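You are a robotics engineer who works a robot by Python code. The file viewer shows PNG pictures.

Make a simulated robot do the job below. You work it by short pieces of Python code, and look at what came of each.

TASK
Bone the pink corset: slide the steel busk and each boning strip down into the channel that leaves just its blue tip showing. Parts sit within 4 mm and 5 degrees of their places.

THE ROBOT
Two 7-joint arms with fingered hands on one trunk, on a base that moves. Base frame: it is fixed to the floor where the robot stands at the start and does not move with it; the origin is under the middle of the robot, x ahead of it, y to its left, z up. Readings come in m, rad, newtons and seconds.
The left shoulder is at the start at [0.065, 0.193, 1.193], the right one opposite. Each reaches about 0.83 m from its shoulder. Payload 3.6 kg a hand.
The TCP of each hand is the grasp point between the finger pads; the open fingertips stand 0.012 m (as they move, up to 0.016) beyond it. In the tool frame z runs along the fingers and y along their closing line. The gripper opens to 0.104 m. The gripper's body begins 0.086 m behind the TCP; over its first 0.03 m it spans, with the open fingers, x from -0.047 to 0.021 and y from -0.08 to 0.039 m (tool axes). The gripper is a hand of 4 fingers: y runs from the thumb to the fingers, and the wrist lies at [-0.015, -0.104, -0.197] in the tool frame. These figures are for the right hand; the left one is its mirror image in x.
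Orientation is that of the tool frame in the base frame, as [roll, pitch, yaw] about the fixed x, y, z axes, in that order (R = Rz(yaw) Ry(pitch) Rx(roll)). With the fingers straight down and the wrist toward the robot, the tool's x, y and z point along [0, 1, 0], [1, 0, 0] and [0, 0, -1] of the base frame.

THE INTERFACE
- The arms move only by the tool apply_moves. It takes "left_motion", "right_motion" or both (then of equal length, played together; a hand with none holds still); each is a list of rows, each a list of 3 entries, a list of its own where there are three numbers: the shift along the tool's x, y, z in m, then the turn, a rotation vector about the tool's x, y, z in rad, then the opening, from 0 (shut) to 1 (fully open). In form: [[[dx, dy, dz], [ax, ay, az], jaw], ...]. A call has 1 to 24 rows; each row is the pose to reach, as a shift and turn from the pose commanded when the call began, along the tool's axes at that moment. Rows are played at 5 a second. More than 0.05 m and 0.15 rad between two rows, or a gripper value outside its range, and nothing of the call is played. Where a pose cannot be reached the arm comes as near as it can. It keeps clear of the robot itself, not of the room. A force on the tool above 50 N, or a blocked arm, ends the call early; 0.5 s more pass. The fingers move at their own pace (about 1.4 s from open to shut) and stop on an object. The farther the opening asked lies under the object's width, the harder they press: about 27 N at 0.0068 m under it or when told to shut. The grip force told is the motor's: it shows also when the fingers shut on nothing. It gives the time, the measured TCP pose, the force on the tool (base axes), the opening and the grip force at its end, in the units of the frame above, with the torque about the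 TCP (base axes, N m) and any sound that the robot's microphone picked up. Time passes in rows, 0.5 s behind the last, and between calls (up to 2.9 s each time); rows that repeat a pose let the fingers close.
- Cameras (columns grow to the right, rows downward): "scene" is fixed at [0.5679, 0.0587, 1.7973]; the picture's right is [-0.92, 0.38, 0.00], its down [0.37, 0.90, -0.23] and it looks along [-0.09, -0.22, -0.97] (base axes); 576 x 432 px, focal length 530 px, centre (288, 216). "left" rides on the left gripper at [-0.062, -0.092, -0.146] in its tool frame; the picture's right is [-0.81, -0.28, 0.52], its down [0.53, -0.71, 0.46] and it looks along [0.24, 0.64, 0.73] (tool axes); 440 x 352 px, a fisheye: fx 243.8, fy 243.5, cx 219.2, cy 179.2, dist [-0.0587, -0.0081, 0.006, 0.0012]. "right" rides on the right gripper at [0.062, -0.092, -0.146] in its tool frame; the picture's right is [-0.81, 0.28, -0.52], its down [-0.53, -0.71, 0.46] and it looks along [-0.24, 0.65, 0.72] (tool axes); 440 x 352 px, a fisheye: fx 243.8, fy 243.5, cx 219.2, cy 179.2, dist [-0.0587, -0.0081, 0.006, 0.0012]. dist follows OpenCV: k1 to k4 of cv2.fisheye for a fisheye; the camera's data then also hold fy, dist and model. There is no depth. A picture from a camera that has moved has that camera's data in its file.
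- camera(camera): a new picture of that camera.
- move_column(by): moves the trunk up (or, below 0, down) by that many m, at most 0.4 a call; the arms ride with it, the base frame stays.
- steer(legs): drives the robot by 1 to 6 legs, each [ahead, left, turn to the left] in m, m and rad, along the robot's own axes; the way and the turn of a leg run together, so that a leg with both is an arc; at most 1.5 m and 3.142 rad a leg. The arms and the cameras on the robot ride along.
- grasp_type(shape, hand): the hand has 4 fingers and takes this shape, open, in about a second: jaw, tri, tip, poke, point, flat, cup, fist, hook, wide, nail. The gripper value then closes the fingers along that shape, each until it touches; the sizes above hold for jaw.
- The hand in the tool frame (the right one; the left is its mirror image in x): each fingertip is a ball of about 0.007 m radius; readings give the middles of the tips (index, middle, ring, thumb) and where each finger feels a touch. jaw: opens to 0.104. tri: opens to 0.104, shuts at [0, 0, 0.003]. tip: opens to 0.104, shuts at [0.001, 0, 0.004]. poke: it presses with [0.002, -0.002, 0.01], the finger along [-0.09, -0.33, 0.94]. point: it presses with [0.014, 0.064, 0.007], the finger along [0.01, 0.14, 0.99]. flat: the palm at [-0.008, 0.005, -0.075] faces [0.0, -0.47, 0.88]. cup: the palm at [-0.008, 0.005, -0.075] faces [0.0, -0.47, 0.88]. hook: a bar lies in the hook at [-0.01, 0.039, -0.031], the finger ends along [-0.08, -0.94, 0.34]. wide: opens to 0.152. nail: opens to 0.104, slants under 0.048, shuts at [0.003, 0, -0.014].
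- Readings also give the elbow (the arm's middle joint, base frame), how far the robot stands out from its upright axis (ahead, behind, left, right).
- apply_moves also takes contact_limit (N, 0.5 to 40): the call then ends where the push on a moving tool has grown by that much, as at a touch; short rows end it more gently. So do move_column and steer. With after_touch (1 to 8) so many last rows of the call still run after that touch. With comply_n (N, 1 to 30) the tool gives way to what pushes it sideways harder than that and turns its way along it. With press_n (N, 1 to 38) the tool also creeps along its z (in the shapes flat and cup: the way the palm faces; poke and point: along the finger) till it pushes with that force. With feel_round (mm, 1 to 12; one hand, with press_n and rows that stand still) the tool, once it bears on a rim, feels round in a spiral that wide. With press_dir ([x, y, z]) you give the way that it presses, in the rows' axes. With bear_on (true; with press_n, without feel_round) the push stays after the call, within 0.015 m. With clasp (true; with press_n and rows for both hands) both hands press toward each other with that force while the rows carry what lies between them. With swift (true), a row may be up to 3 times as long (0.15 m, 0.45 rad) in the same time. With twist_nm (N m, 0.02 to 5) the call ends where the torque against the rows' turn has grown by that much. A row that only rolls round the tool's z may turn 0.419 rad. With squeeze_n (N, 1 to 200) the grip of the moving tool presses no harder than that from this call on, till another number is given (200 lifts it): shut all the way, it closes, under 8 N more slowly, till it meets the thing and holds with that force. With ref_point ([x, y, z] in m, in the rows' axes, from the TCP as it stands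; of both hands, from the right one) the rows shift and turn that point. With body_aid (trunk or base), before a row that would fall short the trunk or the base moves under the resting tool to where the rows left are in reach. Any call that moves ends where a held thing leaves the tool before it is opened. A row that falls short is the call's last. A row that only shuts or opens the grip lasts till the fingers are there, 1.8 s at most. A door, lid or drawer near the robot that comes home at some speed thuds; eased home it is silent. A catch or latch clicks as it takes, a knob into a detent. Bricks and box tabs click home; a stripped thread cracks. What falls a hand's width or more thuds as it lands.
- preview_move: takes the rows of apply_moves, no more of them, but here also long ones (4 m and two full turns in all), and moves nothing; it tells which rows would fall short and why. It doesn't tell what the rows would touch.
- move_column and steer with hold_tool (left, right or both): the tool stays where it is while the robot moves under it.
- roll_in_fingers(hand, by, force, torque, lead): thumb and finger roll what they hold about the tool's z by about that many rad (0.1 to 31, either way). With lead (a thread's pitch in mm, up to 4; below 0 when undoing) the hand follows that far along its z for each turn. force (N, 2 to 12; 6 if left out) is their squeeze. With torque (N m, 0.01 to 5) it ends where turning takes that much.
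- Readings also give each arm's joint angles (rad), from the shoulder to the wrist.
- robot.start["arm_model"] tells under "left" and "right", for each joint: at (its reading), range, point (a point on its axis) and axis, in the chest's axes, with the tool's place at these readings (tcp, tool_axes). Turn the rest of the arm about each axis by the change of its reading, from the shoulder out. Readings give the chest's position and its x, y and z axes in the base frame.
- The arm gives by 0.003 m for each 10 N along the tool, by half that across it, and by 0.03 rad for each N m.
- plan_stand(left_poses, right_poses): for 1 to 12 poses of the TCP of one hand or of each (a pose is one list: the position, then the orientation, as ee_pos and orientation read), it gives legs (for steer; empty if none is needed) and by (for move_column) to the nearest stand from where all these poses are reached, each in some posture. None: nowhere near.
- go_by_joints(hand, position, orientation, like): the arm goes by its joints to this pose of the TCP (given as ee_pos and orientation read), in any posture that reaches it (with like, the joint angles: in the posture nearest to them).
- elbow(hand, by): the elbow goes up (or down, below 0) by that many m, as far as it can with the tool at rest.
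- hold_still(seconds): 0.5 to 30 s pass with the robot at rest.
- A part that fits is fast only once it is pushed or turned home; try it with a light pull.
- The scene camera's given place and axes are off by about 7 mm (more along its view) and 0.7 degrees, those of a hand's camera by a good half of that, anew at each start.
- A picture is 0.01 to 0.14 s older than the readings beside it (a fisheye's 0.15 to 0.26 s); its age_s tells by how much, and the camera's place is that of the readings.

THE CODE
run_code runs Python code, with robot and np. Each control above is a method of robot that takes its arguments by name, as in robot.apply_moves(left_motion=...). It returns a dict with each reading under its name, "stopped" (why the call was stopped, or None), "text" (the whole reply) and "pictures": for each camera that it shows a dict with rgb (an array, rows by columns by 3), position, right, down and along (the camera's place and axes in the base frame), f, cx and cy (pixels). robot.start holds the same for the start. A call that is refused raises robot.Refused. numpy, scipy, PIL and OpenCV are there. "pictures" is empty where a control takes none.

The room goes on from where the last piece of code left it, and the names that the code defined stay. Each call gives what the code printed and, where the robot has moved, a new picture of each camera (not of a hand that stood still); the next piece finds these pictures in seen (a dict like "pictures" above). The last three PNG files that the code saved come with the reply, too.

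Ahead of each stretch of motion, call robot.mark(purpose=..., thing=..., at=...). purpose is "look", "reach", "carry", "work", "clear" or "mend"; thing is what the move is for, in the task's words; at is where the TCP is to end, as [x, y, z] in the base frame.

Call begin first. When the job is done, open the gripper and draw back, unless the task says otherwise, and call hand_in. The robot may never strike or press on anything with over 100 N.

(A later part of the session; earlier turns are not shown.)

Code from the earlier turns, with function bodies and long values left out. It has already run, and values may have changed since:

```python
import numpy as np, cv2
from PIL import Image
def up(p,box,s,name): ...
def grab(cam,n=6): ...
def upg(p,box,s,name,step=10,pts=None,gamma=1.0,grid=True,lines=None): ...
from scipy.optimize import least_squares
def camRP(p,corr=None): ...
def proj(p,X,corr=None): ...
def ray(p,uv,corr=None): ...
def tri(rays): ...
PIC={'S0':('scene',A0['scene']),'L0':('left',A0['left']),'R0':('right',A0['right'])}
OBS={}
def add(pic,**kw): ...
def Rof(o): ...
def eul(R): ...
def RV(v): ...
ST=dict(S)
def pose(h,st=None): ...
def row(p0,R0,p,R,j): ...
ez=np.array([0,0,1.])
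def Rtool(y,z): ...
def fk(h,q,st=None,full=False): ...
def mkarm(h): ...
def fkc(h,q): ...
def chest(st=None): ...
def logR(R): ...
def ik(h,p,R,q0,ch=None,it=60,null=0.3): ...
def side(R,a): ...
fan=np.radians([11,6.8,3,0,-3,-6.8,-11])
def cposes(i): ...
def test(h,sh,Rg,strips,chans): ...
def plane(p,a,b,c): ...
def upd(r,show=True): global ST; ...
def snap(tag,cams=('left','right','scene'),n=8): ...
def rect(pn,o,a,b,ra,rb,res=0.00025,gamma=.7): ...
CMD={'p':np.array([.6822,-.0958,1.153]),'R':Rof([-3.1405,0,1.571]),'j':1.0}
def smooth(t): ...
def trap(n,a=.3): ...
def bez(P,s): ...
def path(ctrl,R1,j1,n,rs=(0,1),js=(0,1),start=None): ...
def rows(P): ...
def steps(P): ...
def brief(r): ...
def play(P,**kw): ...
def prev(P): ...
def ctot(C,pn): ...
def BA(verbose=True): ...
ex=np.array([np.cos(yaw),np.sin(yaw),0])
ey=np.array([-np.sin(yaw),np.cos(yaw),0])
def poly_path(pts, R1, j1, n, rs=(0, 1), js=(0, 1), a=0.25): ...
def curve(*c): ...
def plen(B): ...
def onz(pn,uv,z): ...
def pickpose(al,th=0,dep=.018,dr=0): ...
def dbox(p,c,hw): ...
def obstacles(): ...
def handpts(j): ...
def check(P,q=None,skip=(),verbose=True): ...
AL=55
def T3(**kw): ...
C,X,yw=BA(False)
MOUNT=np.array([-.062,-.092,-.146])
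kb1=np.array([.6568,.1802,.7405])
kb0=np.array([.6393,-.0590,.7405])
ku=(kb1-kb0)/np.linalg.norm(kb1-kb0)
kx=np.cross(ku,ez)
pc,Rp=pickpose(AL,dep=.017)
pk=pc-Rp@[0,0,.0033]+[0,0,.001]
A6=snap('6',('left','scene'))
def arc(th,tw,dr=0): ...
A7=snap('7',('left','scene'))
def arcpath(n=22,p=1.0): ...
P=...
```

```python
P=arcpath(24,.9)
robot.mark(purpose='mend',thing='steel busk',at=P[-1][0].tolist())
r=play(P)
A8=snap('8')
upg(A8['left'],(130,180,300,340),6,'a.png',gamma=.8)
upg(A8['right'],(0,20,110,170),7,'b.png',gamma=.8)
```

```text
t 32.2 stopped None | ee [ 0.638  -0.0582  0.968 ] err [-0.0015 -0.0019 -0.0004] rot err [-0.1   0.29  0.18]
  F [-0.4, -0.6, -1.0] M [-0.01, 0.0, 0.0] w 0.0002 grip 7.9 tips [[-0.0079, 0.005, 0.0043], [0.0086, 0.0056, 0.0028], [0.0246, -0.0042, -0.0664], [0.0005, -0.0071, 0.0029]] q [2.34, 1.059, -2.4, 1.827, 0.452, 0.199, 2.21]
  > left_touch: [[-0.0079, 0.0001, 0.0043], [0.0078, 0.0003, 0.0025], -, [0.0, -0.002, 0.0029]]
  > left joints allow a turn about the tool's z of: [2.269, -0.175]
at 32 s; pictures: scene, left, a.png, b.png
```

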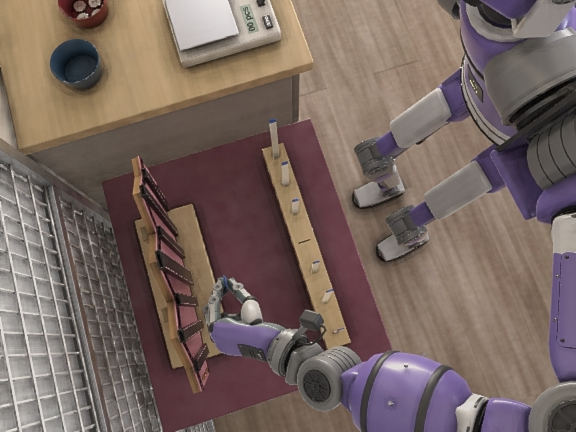

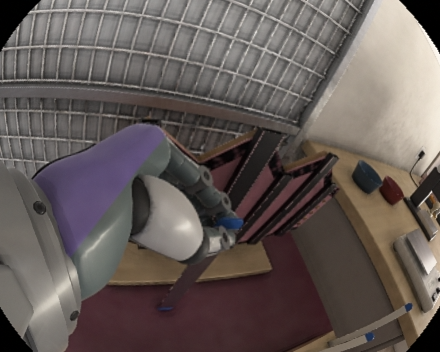

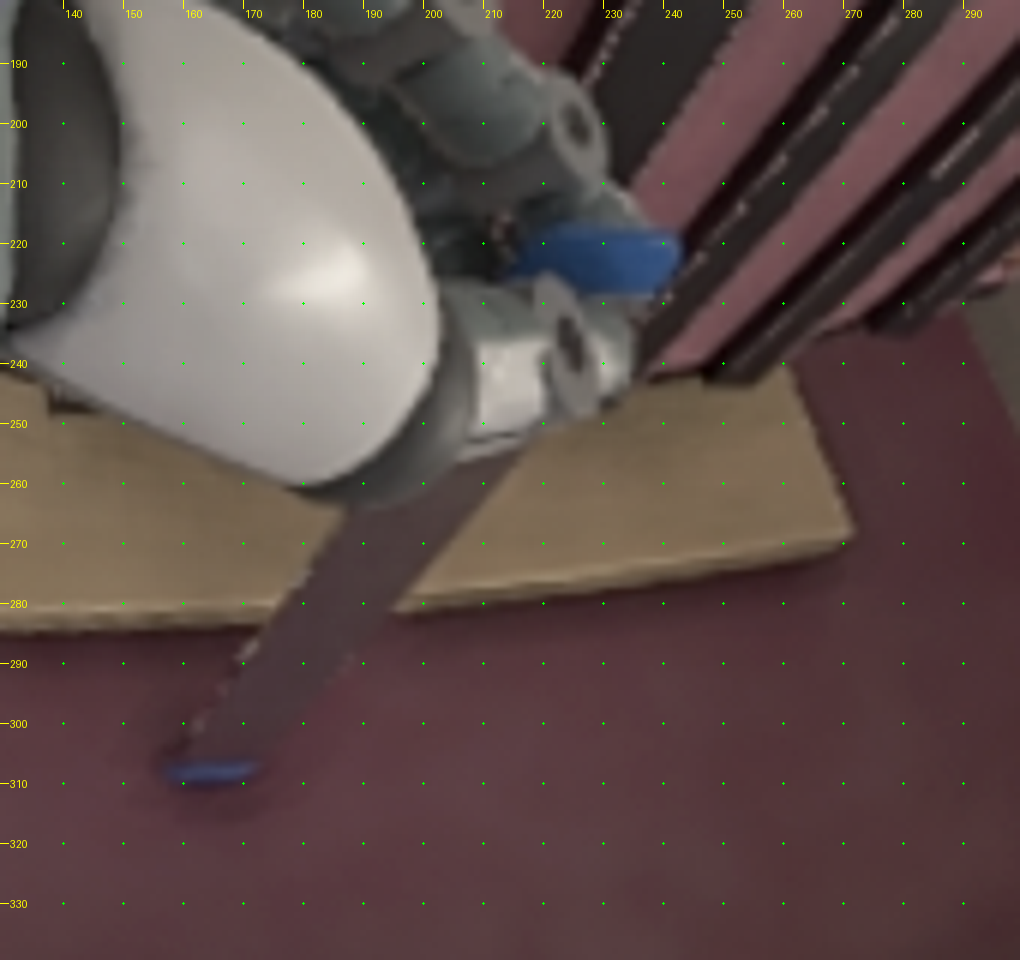

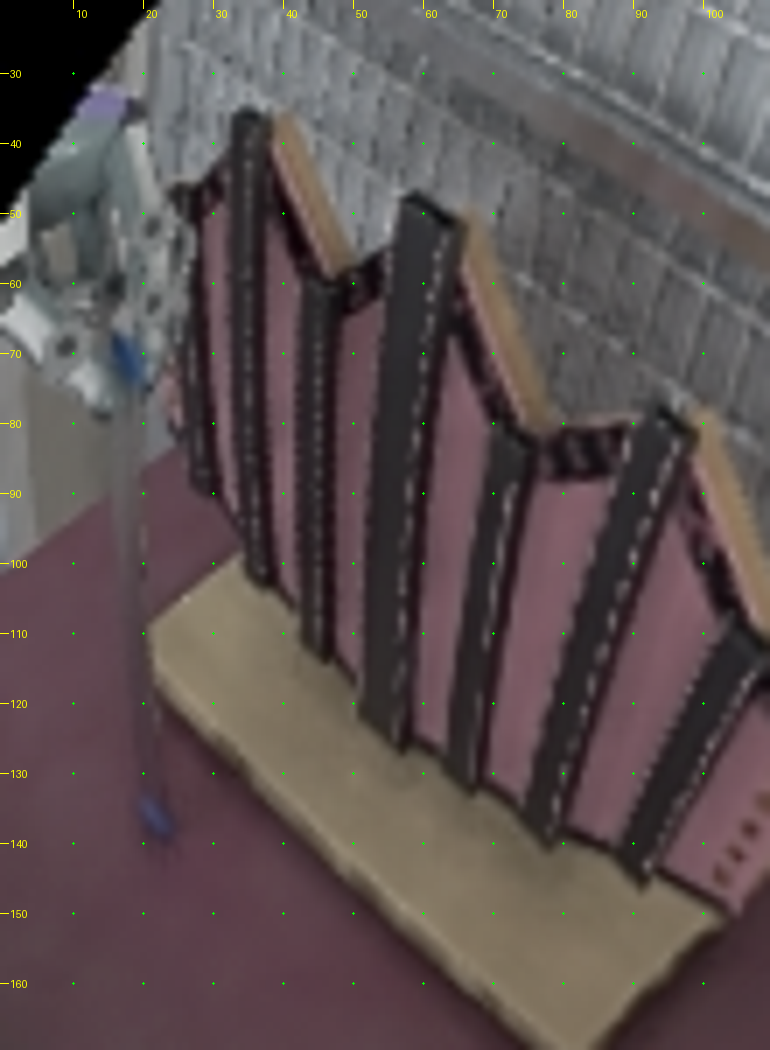

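```python
def locate(pn,obs):
    # refine one picture's pose from known points
    c,p=PIC[pn]; Pw=np.array([X[k] for k in obs]); uv=np.array(list(obs.values()))
    f=lambda x:np.r_[((proj(p,Pw,C[c]+x)-uv)/.4).ravel(),x/np.array([.0007]*3+[.0015]*3)]
    s=least_squares(f,np.zeros(6)); C[pn]=s.x; print(pn,s.x,np.abs(s.fun[:-6]).max()*.4)
locate('R8',dict(m3=(61.7,49.4),m1=(35.8,35.7),m5=(95.8,79.2)))
foot=T3(L8=(164.5,308.3),R8=(21.5,136.5)); top=T3(L8=(228.5,222.5),R8=(17.8,70.8))
print(foot,top,np.linalg.norm(top-foot),(top-foot)/np.linalg.norm(top-foot))
for k,uv in [('L8',(164.5,308.3)),('R8',(21.5,136.5))]: print(proj(PIC[k][1],foot,ctot(C,k))-uv)
print(CMD['R'].T@(foot-CMD['p']),CMD['R'].T@(top-CMD['p']))
hov=X['m3']+[0,0,.2265+.015]
B=curve(CMD['p'],CMD['p']+[0,0,.2],hov-.08*ex+.04*ey+[0,0,.02],hov)
P=poly_path(B,CMD['R'],0,20); prev(P+[(X['m3']+[0,0,.13],CMD['R'],0),(X['m3']+[0,0,.02],CMD['R'],0)]); check(P)
print(ST['left_elbow'])
upg(A8['left'],(200,110,360,290),7,'a.png',gamma=.7,pts=proj(A8['left'],np.array([X[f'm{i}'] for i in range(7)]+[X[f'e{i}'] for i in range(7)]),C['left']))
```

```text
R8 [ 0.0001 -0.0001 -0.      0.0002  0.0001  0.0001] 0.1249903697869712
[ 0.6332 -0.0539  0.7503] [ 0.6374 -0.0619  0.9766] 0.22651319794995647 [ 0.0185 -0.0357  0.9992]
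[[0.0003 0.0129]]
[[ 0.0051 -0.0052]]
[ 0.1798 -0.0064  0.1235] [-0.0101 -0.0017  0.    ]
(np.float64(0.11150000000000015), np.float64(0.0)) left hand would fall short: row 9, 10, 11, 12, 13, 14, 15, 16, 17, 18, 19, 20, 21 (row 9: joint 3, 7 at its end (1 is at the shoulder); short by 0.024 m and 0.0 rad; another posture of the arm reaches the last pose; with body_aid the robot looks for a place from which the rows are in reach)
left fingertips at the last pose, as now bent (base frame): [[0.717, -0.134, 1.039], [0.718, -0.123, 1.026], [0.713, -0.057, 1.052], [0.705, -0.128, 1.033]]
margin 0.0 err 0.0646 q [ 2.97  0.54 -2.57  1.5   0.33  0.54  3.  ] [('corset', (0.025, 0, 14)), ('s1', (0.091, 0, 26)), ('fence', (0.095, 19, 5)), ('s0', (0.097, 0, 26)), ('s2', (0.142, 0, 20))]
[0.3425, 0.2539, 1.2244]
at 32 s; pictures: scene, a.png
```

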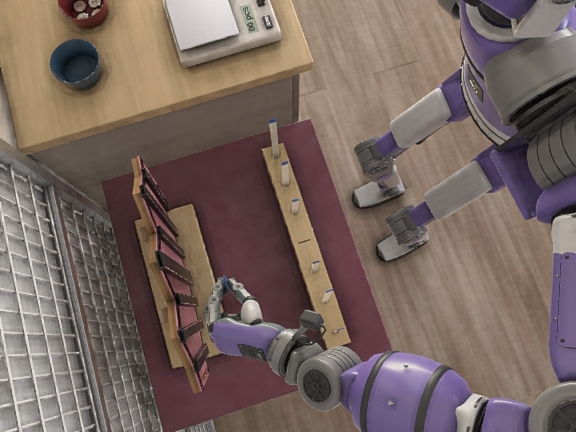

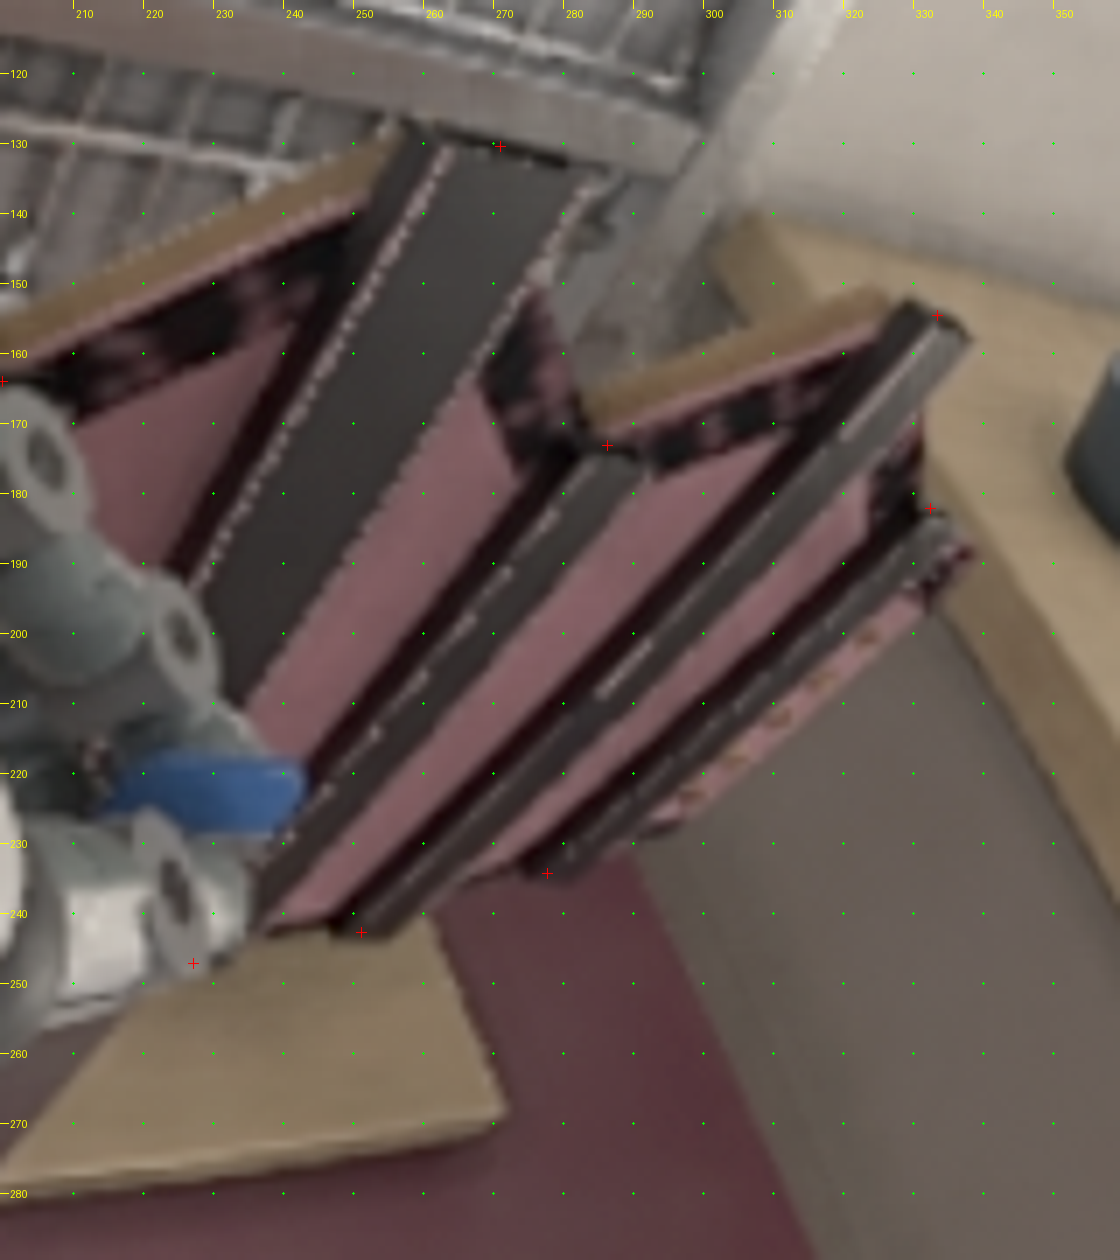

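```python
def selfmotion(q,sgn,n=60,st=.08):
    q=np.array(q,float); cp,Cx=chest(); p0_,R0_,_,_=fkc('left',q); prevn=None; out=[]
    for k in range(n):
        pp,RR,Pj,A=fkc('left',q); J=np.r_[np.cross(A,pp-Pj).T,.3*A.T]; nv=np.linalg.svd(J)[2][-1]
        if prevn is None: nv*=np.sign(nv[2])*sgn
        else: nv*=np.sign(nv@prevn)
        prevn=nv; q=q+st*nv
        for _ in range(3):
            pp,RR,Pj,A=fkc('left',q); J=np.r_[np.cross(A,pp-Pj).T,.3*A.T]; q=q+np.linalg.pinv(J)@np.r_[p0_-pp,.3*logR(R0_@RR.T)]
        out.append((q.copy(),Cx@Pj[3]+cp))
    return out
for q,el in selfmotion(ST['left_joint angles'],1,64)[::4]: print(q.round(2),el.round(3))
```

```text
[ 2.33  1.07 -2.38  1.83  0.4   0.19  2.26] [0.34  0.255 1.222]
[ 2.27  1.09 -2.3   1.83  0.17  0.18  2.46] [0.336 0.258 1.213]
[ 2.21  1.11 -2.22  1.83 -0.06  0.18  2.66] [0.332 0.261 1.204]
[ 2.15  1.13 -2.13  1.83 -0.28  0.19  2.86] [0.329 0.263 1.195]
[ 2.07  1.15 -2.02  1.83 -0.5   0.2   3.06] [0.325 0.265 1.185]
[ 1.97  1.17 -1.9   1.83 -0.7   0.23  3.24] [0.32  0.267 1.174]
[ 1.84  1.18 -1.74  1.83 -0.89  0.27  3.39] [0.315 0.269 1.16 ]
[ 1.69  1.18 -1.55  1.83 -1.05  0.32  3.51] [0.31  0.269 1.145]
[ 1.52  1.18 -1.34  1.83 -1.18  0.38  3.6 ] [0.304 0.268 1.127]
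[ 1.34  1.15 -1.11  1.83 -1.29  0.46  3.66] [0.299 0.265 1.107]
[ 1.18  1.1  -0.89  1.83 -1.4   0.55  3.71] [0.293 0.26  1.084]
[ 1.02  1.03 -0.66  1.83 -1.5   0.66  3.73] [0.287 0.249 1.056]
[ 0.9   0.92 -0.45  1.83 -1.6   0.8   3.74] [0.283 0.231 1.023]
[ 0.82  0.78 -0.26  1.83 -1.7   0.96  3.72] [0.281 0.204 0.989]
[ 0.78  0.61 -0.09  1.83 -1.81  1.14  3.68] [0.283 0.167 0.958]
[ 0.78  0.43  0.06  1.83 -1.92  1.32  3.62] [0.291 0.124 0.933]
at 32 s; pictures: none, as the robot has not moved
```

```python
R8=CMD['R'].copy(); p8=CMD['p'].copy()
def liftpath(psi,h1,n=24,hov=hov,R1=None):
    B=curve(p8,p8+[0,0,.2],hov-.08*ex+.04*ey+[0,0,.02],hov); L=plen(B); out=[]
    Q=poly_path(B,R1 if R1 is not None else R8,0,n,a=.35); al=trap(n,.35)*L
    for (p,R,j),s in zip(Q,al):
        y=psi*(np.sin(np.pi/2*s/h1) if s<h1 else 1-smooth(min(1,(s-h1)/(L*.9-h1))))
        out.append((p,RV([0,0,y])@R,0))
    return out
for psi in [.25,.35,.5]:
    o=[]
    for h1 in [.02,.04,.06,.08,.11,.14,.18]:
        P=liftpath(psi,h1); t=robot.preview_move(left_motion=rows(P))['text']; o.append('ok' if t.startswith('every') else 'X')
    print(psi,o,steps(P))
```

```text
0.25 ['ok', 'ok', 'ok', 'ok', 'ok', 'ok', 'ok'] (np.float64(0.022188636248574367), np.float64(0.06173221927595767))
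0.35 ['ok', 'ok', 'ok', 'ok', 'ok', 'ok', 'ok'] (np.float64(0.022188636248574367), np.float64(0.0864251069863407))
0.5 ['ok', 'ok', 'ok', 'ok', 'ok', 'ok', 'ok'] (np.float64(0.022188636248574367), np.float64(0.12346443855191533))
at 32 s; pictures: scene
```

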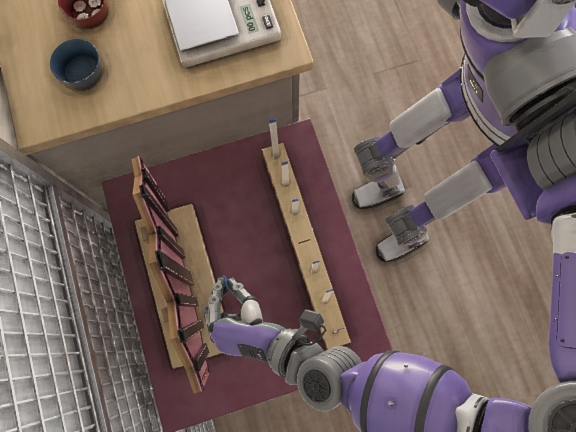

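```python
def align(u,v):
    u=u/np.linalg.norm(u); c=np.cross(u,v); s=np.linalg.norm(c)
    return RV(c/s*np.arctan2(s,u@v)) if s>1e-9 else np.eye(3)
def blue(pn,uv,rad=12,thr=12):
    a=PIC[pn][1]['f32']; u0,v0=int(uv[0]),int(uv[1]); uu,vv=np.meshgrid(np.arange(max(0,u0-rad),min(a.shape[1],u0+rad+1)),np.arange(max(0,v0-rad),min(a.shape[0],v0+rad+1)))
    s=a[vv,uu]; w=np.clip(s[...,2]-s[...,0]-thr,0,None)
    c=np.array([(w*uu).sum(),(w*vv).sum()])/w.sum(); d=np.stack([uu-c[0],vv-c[1]],-1); Cv=np.einsum('ij,ijk,ijl->kl',w,d,d)/w.sum(); ev,V=np.linalg.eigh(Cv)
    return c,V[:,1],np.sqrt(ev*12),w.sum()
c,dv,sz,_=blue('L8',(164,308),thr=0); print(c,dv,sz)
a_=onz('L8',c-7*dv,foot[2]); b_=onz('L8',c+7*dv,foot[2]); w_=(a_-b_)*np.sign((a_-b_)@ey); print('twist',np.degrees(np.arctan2(-w_@ex,w_@ey)))
R1=align(top-foot,ez)@R8
ftool=R8.T@(foot-p8)+R8.T@(foot-top)/np.linalg.norm(top-foot)*.006
hov=X['m3']-.025*ex+[0,0,.014]-R1@ftool; print(hov,ftool)
P=liftpath(.3,.07,hov=hov,R1=R1); prev(P); check(P)
robot.mark(purpose='carry',thing='steel busk',at=hov.tolist())
r=play(P)
A9=snap('9')
upg(A9['left'],(100,220,280,352),7,'a.png',gamma=.7,pts=proj(A9['left'],np.array([CMD['p']+CMD['R']@ftool]+[X[f'm{i}'] for i in range(7)]),C['left']))
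upg(A9['right'],(20,0,120,100),10,'b.png',gamma=.8,pts=proj(A9['right'],np.array([CMD['p']+CMD['R']@ftool]+[X[f'm{i}'] for i in range(7)]),C['right']))
```

```text
[164.7539 308.2351] [-0.999   0.0437] [ 2.8745 11.7373]
twist -1.848469884339294
[ 0.6905 -0.1183  1.253 ] [ 0.1848 -0.0066  0.1267]
(np.float64(0.02154788422344791), np.float64(0.06440664174917243)) every row is in reach
left fingertips at the last pose, as now bent (base frame): [[0.694, -0.126, 1.258], [0.696, -0.116, 1.244], [0.69, -0.049, 1.268], [0.682, -0.12, 1.251]]
margin 0.2 err 0.0 q [ 1.99  0.86 -1.01  1.62  1.74 -0.98  1.03] [('corset', (0.026, 0, 14)), ('s1', (0.088, 1, 26)), ('s0', (0.095, 0, 26)), ('fence', (0.119, 23, 14)), ('s2', (0.141, 0, 20))]
t 37.3 stopped None | ee [ 0.6886 -0.1177  1.2532] err [-0.0019  0.0006  0.0002] rot err [-0.11  0.11  0.1 ]
  F [-0.6, 0.7, 0.0] M [-0.01, 0.0, 0.01] w 0.0002 grip 8.1 tips [[-0.0089, 0.0056, 0.004], [0.0084, 0.005, 0.0035], [0.0246, -0.0042, -0.0664], [-0.0009, -0.0074, 0.0026]] q [2.51, 0.923, -1.766, 1.63, 2.178, -0.646, 0.848]
  > left_touch: [[-0.0081, -0.0001, 0.0023], [0.0088, 0.0004, 0.0024], -, [-0.0006, -0.0013, 0.0031]]
  > left joints allow a turn about the tool's z of: [1.92, -1.92]
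at 37 s; pictures: scene, left, a.png, b.png
```

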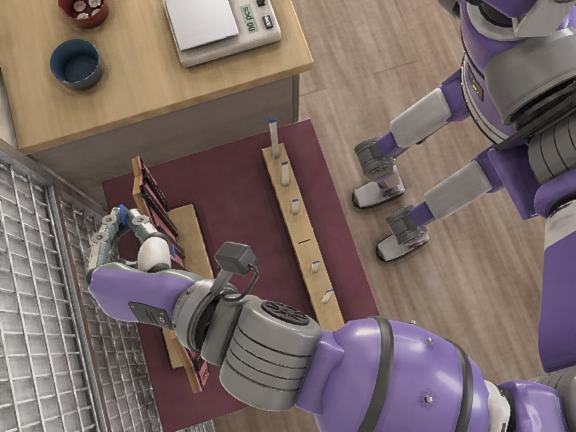

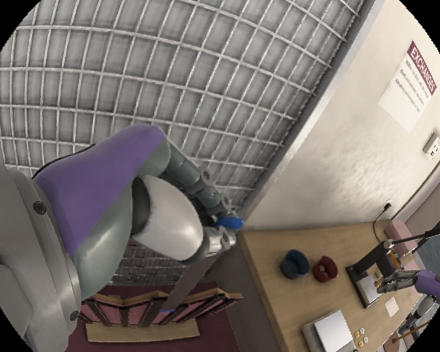

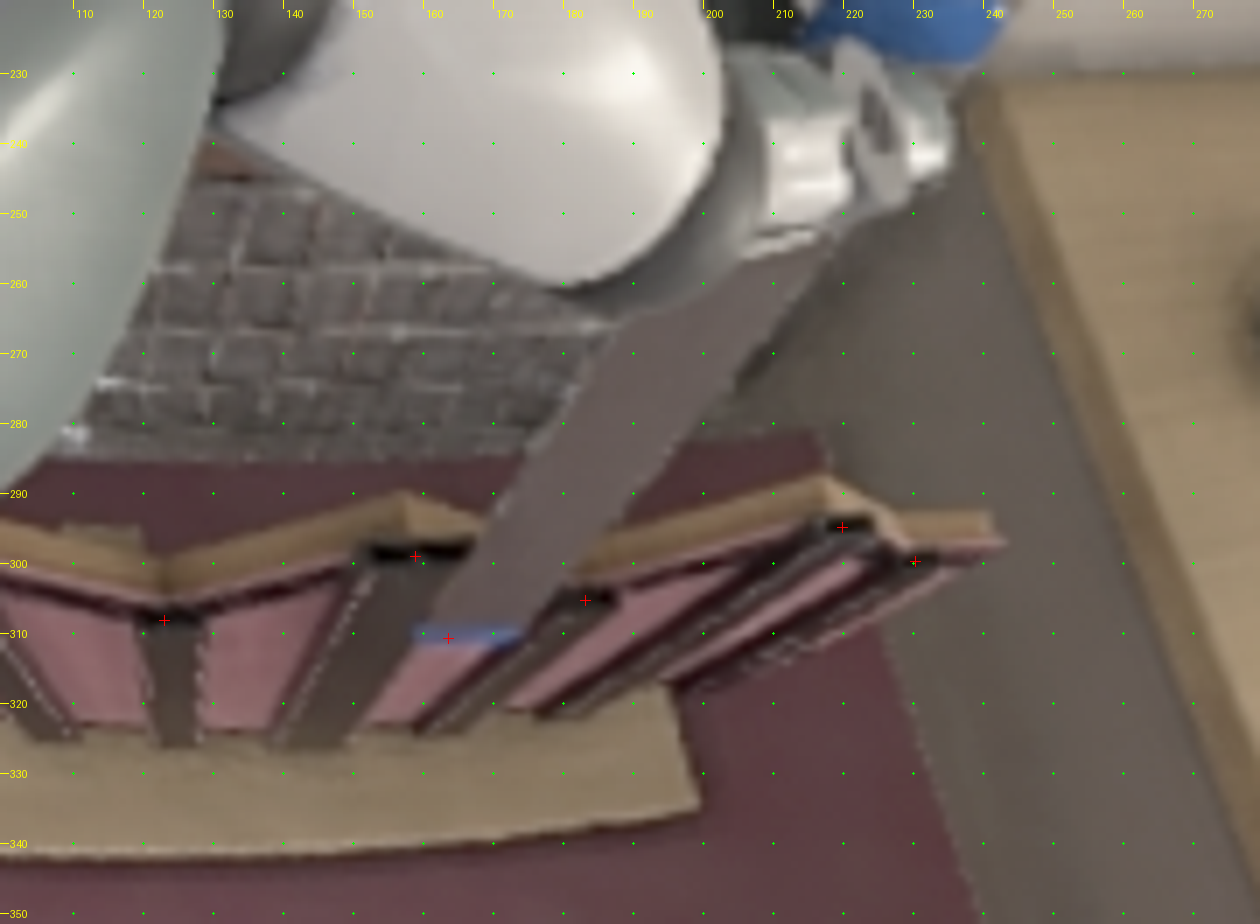

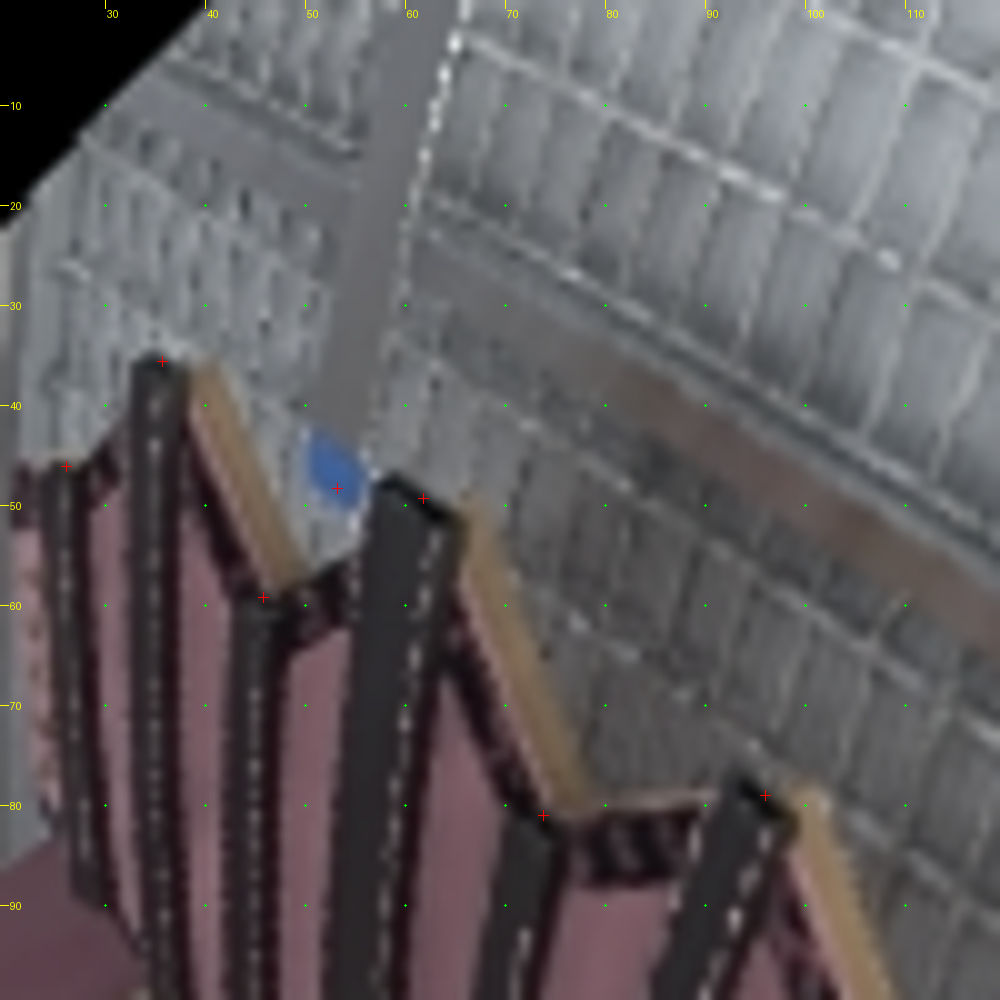

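```python
def topview(pn,o,ra=.022,rb=.014,res=.00005,gamma=.55):
    return rect(pn,o,-ey,-ex,(-ra,ra),(-rb,rb),res,gamma)
def dark(pn,i,ret=False):
    # darkness centroid of mouth i in its own top plane
    c,p=PIC[pn]; hw=.0145 if i==3 else .009; res=.00025
    a=np.cos(fan[i])*ey-np.sin(fan[i])*ez; o=X[f'm{i}'].copy()
    for it in range(4):
        u=np.arange(-hw,hw+1e-9,res); v=np.arange(-.004,.004+1e-9,res); uu,vv=np.meshgrid(u,v)
        Pw=o+uu[...,None]*a+vv[...,None]*ex; q=proj(p,Pw.reshape(-1,3),ctot(C,pn)).reshape(*uu.shape,2).astype(np.float32)
        g=cv2.remap(p['f32'].mean(2),q[...,0],q[...,1],cv2.INTER_CUBIC); lo=np.percentile(g,4); th=lo+.55*(np.percentile(g,62)-lo)
        w=np.clip(th-g,0,None); o=o+(w*uu).sum()/w.sum()*a+(w*vv).sum()/w.sum()*ex
    return proj(p,o,ctot(C,pn))[0]
for i in [2,4,5,6]: print(i,dark('L9',i),proj(A9['left'],X[f'm{i}'],C['left']))
for pn in ['L1','L4','L0','S0']:
    print(pn,[ (i,(dark(pn,i)-OBS[f'm{i}'][pn]).round(2).tolist()) for i in range(7) if pn in OBS[f'm{i}']])
print(blue('L9',(166,310),thr=0),blue('R9',(53,46),rad=7,thr=35))
ims=[topview(k,X['m3']) for k in ['L1','L4','L9','S0']]
Image.fromarray(np.vstack([np.hstack(ims[:2]),np.hstack(ims[2:])])).save('a.png')
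ims=[topview(k,X['m5']) for k in ['L1','L4','L9','S0']]
Image.fromarray(np.vstack([np.hstack(ims[:2]),np.hstack(ims[2:])])).save('b.png')
```

```text
2 [123.1036 307.6436] [[123.0256 308.1217]]
4 [185.0427 304.8819] [[183.0942 305.2511]]
5 [220.5089 294.6093] [[219.8536 294.8156]]
6 [228.022  299.8203] [[230.3496 299.6941]]
L1 [(2, [0.54, -0.58]), (3, [0.57, -0.13]), (4, [-1.56, 0.49]), (5, [-0.09, 0.13]), (6, [-1.08, 0.36])]
L4 [(1, [0.23, 0.41]), (2, [0.43, 0.21]), (3, [-0.51, 0.63]), (4, [-0.6, 0.65]), (5, [1.34, -0.11])]
L0 [(0, [0.44, -0.54]), (1, [-0.44, 0.78]), (2, [-0.19, -0.16]), (3, [-0.42, 0.44]), (4, [0.55, 0.36]), (5, [0.79, 0.16]), (6, [1.1, 0.4])]
S0 [(0, [0.23, 0.03]), (1, [0.7, -0.06]), (2, [0.33, 1.69]), (3, [0.35, 0.96]), (4, [0.59, 0.89]), (5, [0.86, 0.74]), (6, [0.25, 0.2])]
(array([167.0185, 310.2262]), array([-0.9998, -0.0219]), array([ 2.7541, 14.245 ]), np.float32(975.5)) (array([52.9202, 46.8767]), array([0.6216, 0.7833]), array([3.7825, 5.8771]), np.float32(991.5))
at 37 s; pictures: a.png, b.png
```

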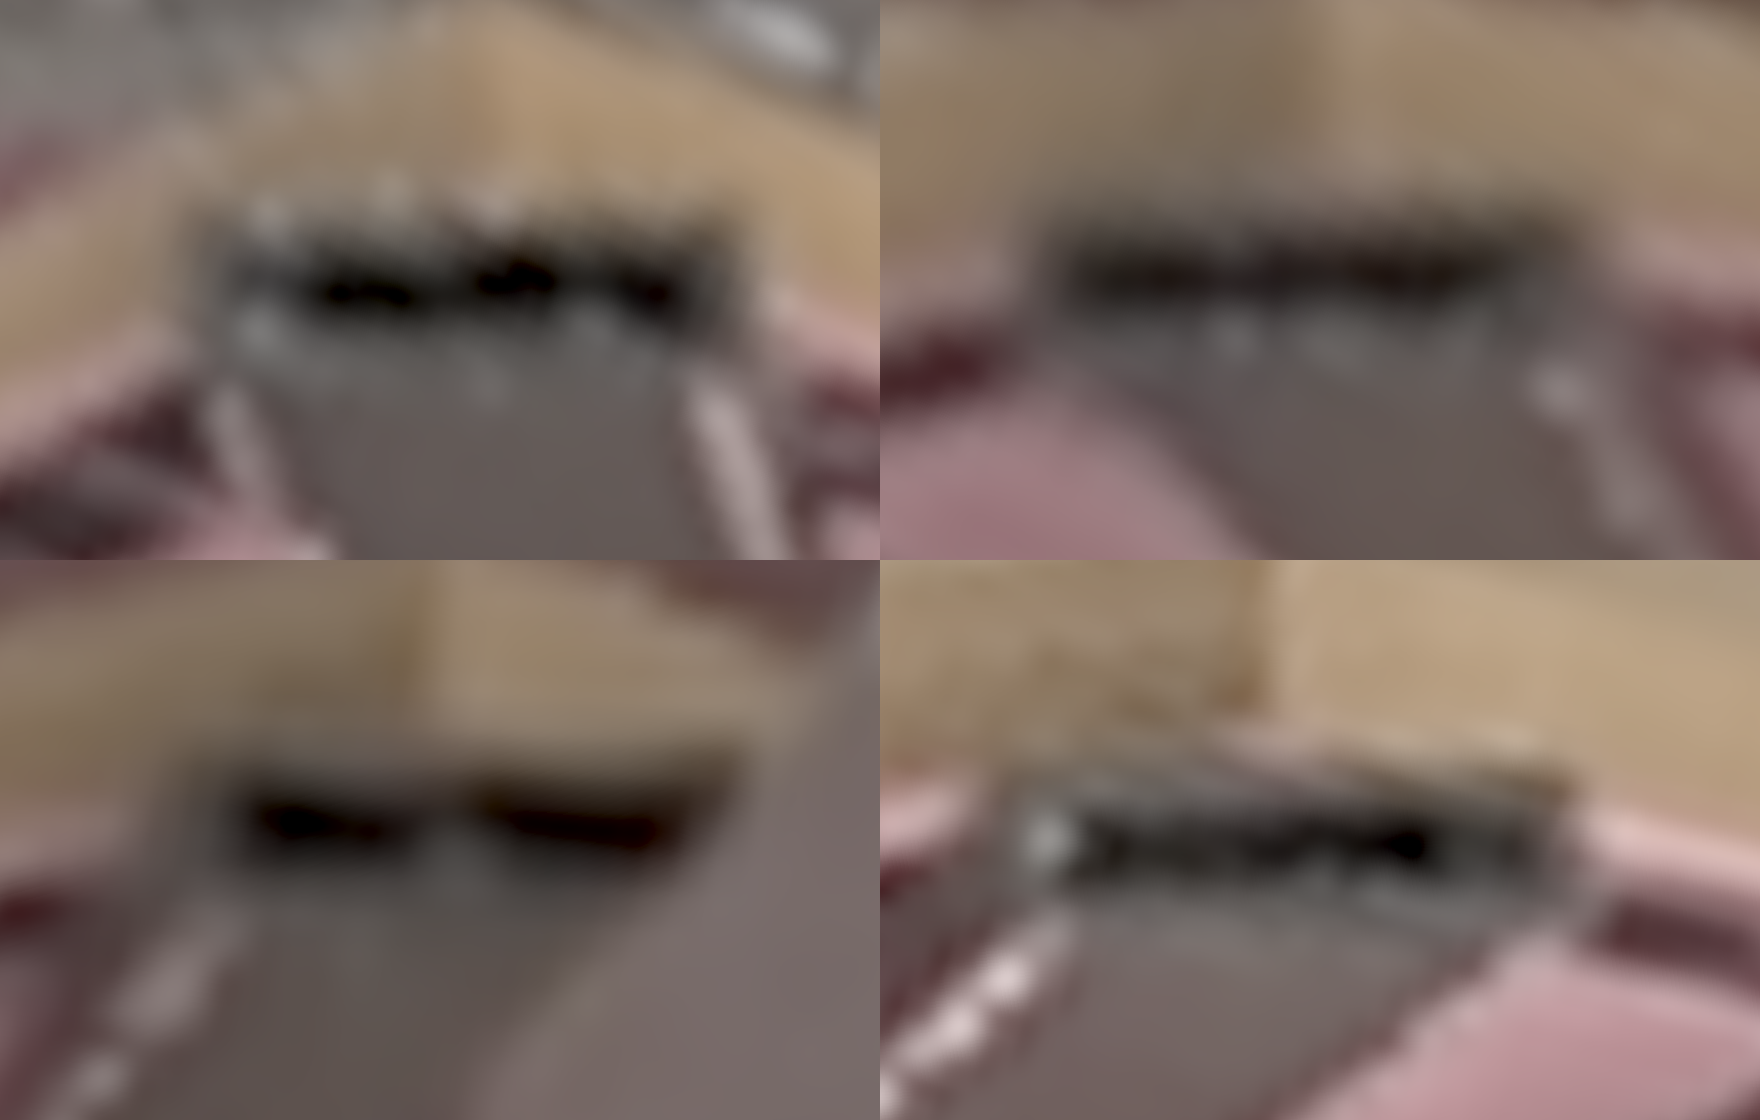

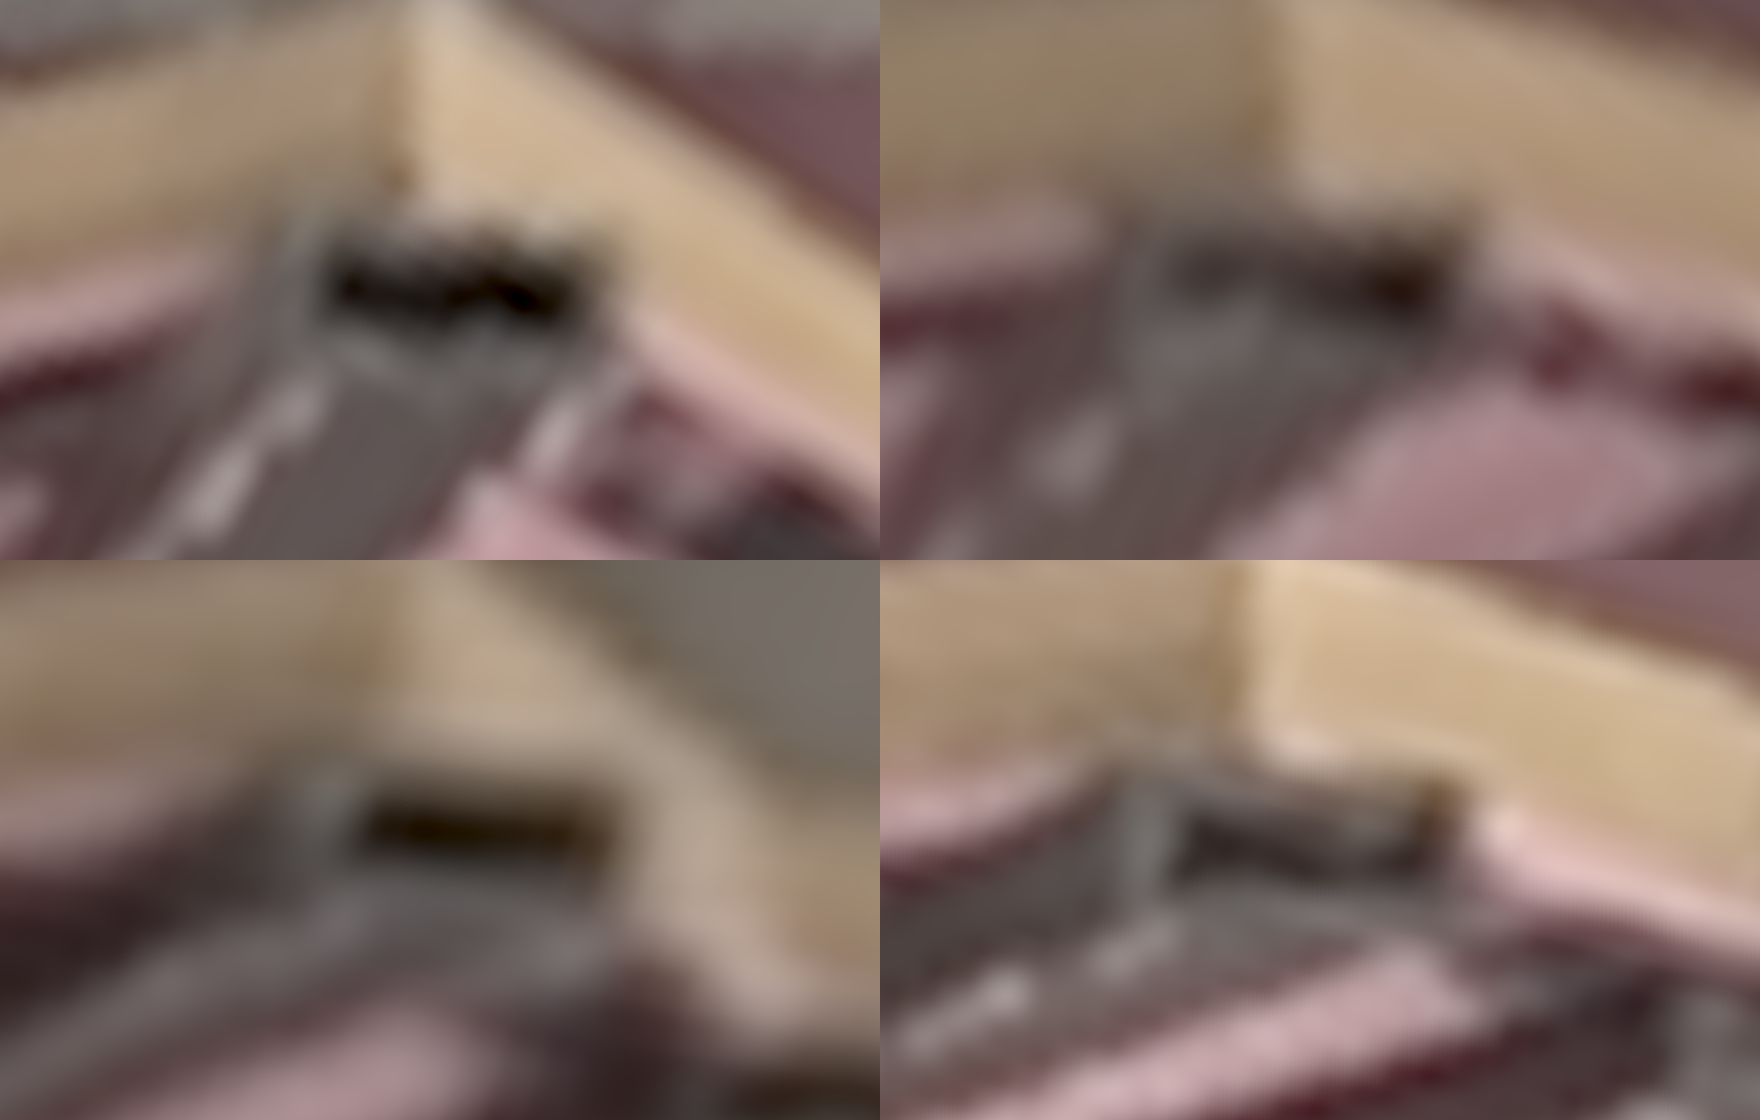

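```python
add('L9',m2=(123.1,307.7),m3=(159.4,298.4),m4=(183.5,304.8),m5=(220.2,294.5),m6=(230.8,299.4),e2=(125,325.7),e3=(143.5,326),e4=(163,324),TFR=(216,281))
add('L8',m3=(271.5,131),m5=(333,154.7),m4=(286,173.5),e5=(252,243),e6=(279,235.3),TFR=(289,231.5))
C,X,yw=BA(False); print(np.degrees(yw),C['left'],C['L9'],C['right'])
for k in ['m2','m3','m4','m5','m6']: print(k,X[k],{q:np.round(proj(PIC[q][1],X[k],ctot(C,q))[0]-uv,1).tolist() for q,uv in OBS[k].items()})
yaw=yw; ex=np.array([np.cos(yaw),np.sin(yaw),0]); ey=np.array([-np.sin(yaw),np.cos(yaw),0]); E=np.array([ex,ey,ez]); RgL=Rtool(-ey,-ez); Rc=Rtool(ex,-ez)
RLM=dict(m3=(61.7,49.4),m1=(35.8,35.7),m5=(95.8,79.2),m4=(73.5,81),m2=(45.5,59.3),e3=(54.5,124.8))
def shiftR(pn):
    a=PIC['R1'][1]['f32'].mean(2)[60:150,25:125]; b=PIC[pn][1]['f32'].mean(2)[60:150,25:125]
    W=np.eye(2,3,dtype=np.float32); cv2.findTransformECC(a,b,W,cv2.MOTION_TRANSLATION); return W[:,2]
def fixR(pn):
    # right camera stands still: reuse the fitted R1 pose and take out the small picture shift
    s=shiftR(pn); p=PIC[pn][1]; q=PIC['R1'][1]
    for k in ['position','right','down','along']: p[k]=q[k]
    p['cx']=q['cx']+s[0]; p['cy']=q['cy']+s[1]; C[pn]=C['R1'].copy(); return s
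print(fixR('R9'))
foot=T3(L9=(166.6,310.3),R9=(52.9,46.7)); print('foot blue centre rel mouth',E@(foot-X['m3']))
print(proj(A9['left'],foot,ctot(C,'L9')),proj(A9['right'],foot,ctot(C,'R9')))
Rl,tl=camRP(A9['left'],ctot(C,'L9')); print('cam->foot',np.linalg.norm(foot-tl))
print(blue('L9',(229,222),rad=16,thr=10),blue('L8',(229,222),rad=16,thr=10))
print('tool',CMD['R'].T@(foot-CMD['p']), E@(CMD['p']-X['m3']), 'cam-based tcp err',camRP(A9['left'],C['L9'])[1]-CMD['R']@MOUNT-CMD['p'],'fk',fk('left',ST['left_joint angles'])[0]-CMD['p'])
ims=[topview('L9',foot,gamma=.7),rect('R9',foot,-ey,-ez,(-.022,.022),(-.014,.014),.00005,.7)]
Image.fromarray(np.hstack(ims)).save('a.png')
```

```text
-4.500548909358103 [ 0.0011 -0.0044  0.0002 -0.0047 -0.0061  0.0046] [-0.      0.0001 -0.0002 -0.0026 -0.0006  0.    ] [ 0.0002  0.0009 -0.0015  0.0039 -0.0011  0.0029]
m2 [ 0.7175 -0.0694  0.9618] {'S0': [-0.3, 0.2], 'R0': [0.5, 0.4], 'L0': [-0.8, 0.1], 'L1': [-0.1, -0.0], 'R1': [0.2, 0.1], 'L4': [0.5, -0.0], 'L9': [0.5, -0.2]}
m3 [ 0.7132 -0.126   1.015 ] {'S0': [-0.1, 0.3], 'R0': [0.1, -0.1], 'L0': [-0.1, -0.0], 'L1': [-0.3, 0.3], 'R1': [-0.2, -0.0], 'L4': [-0.0, -0.0], 'R4': [-0.0, -0.1], 'L9': [-0.0, -0.1], 'L8': [-0.2, 0.0]}
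m4 [ 0.7087 -0.1824  0.9618] {'S0': [-0.1, 0.3], 'R0': [0.8, 0.1], 'L0': [0.3, 0.2], 'L1': [-0.7, 0.0], 'R1': [0.3, 0.3], 'L4': [-0.1, -0.1], 'L9': [0.0, -0.1], 'L8': [0.6, 0.2]}
m5 [ 0.7042 -0.2414  1.0034] {'S0': [0.2, 0.2], 'R0': [0.4, 0.3], 'L0': [0.4, -0.1], 'L1': [-0.0, -0.0], 'R1': [-0.1, -0.1], 'L4': [-0.1, 0.1], 'R4': [-0.0, -0.1], 'L9': [0.0, -0.3], 'L8': [0.8, 0.4]}
m6 [ 0.7004 -0.2875  0.9548] {'S0': [0.1, 0.7], 'L0': [0.3, 0.1], 'L1': [0.1, -0.4], 'R1': [0.5, 0.1], 'L9': [0.0, -0.3]}
[-0.3876 -0.0823]
foot blue centre rel mouth [-0.0273 -0.0022  0.0202]
[[166.5971 310.3088]] [[52.9071 46.6965]]
cam->foot 0.37736378677665927
(array([231.3001, 222.4045]), array([-0.9983, -0.0582]), array([ 9.9224, 22.6911]), np.float32(12537.375)) (array([231.7651, 222.5945]), array([-0.997 , -0.0778]), array([ 9.6989, 22.0319]), np.float32(9223.5))
tool [ 0.1781 -0.0088  0.1254] [-0.0232  0.0059  0.238 ] cam-based tcp err [-0.0021 -0.0012  0.0033] fk [-0.0022 -0.0007  0.0008]
at 37 s; pictures: a.png
```

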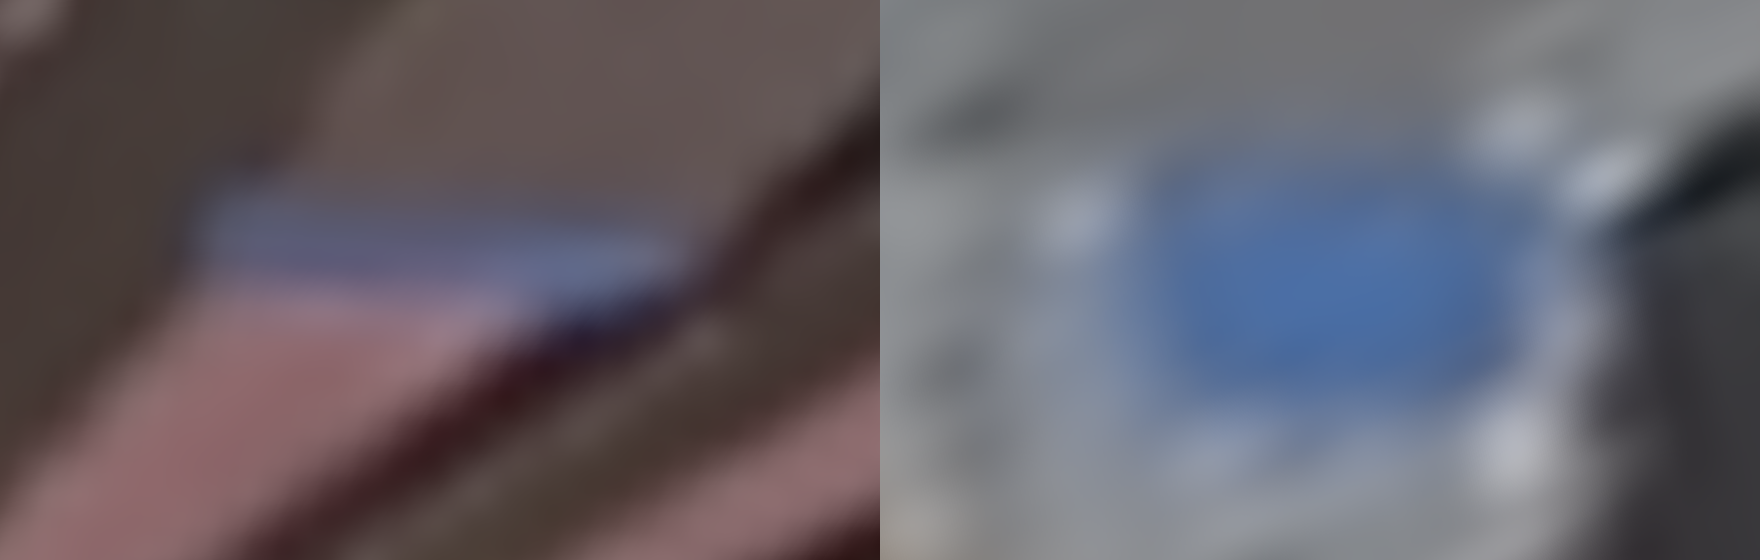

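```python
def edge_line(pn,us,v0,v1):
    a=PIC[pn][1]['f32']; g=a[...,2]-a[...,0]; pts=[]
    for u in us:
        col=g[v0:v1,u]; mid=(col[:2].mean()+col[-2:].mean())/2; k=np.where((col[:-1]-mid)*(col[1:]-mid)<=0)[0][0]
        pts.append((u,v0+k+(mid-col[k])/(col[k+1]-col[k])))
    pts=np.array(pts); return np.polyfit(pts[:,0],pts[:,1],1),pts
for pn in ['L6','L7','L8','L9']:
    co,pts=edge_line(pn,range(223,238),212,223); c,p=PIC[pn]; st=p['st']; _,Rt=pose('left',st)
    n,_=plane(p,(223,np.polyval(co,223)),(237,np.polyval(co,237)),C['left'])
    ax={'L6':ku,'L7':RV(kx*np.radians(25))@ku}.get(pn,ez); w=np.cross(n,ax); w/=np.linalg.norm(w)
    print(pn,co,np.std(pts[:,1]-np.polyval(co,pts[:,0])).round(2),E@w)
ims=[np.array(upg(PIC[k][1],(205,205,255,245),14,'t.png',gamma=.7)) for k in ['L6','L7','L8','L9']]
Image.fromarray(np.vstack([np.hstack(ims[:2]),np.hstack(ims[2:])])).save('a.png')
```

```text
L6 [ -0.0202 221.0338] 0.08 [-0.9999 -0.0055  0.0093]
L7 [  0.038  207.1447] 0.19 [-0.9982  0.0206 -0.0561]
L8 [  0.0715 200.7874] 0.13 [0.0895 0.996  0.    ]
L9 [  0.0678 201.6175] 0.15 [0.0592 0.9982 0.    ]
at 37 s; pictures: t.png, a.png
```

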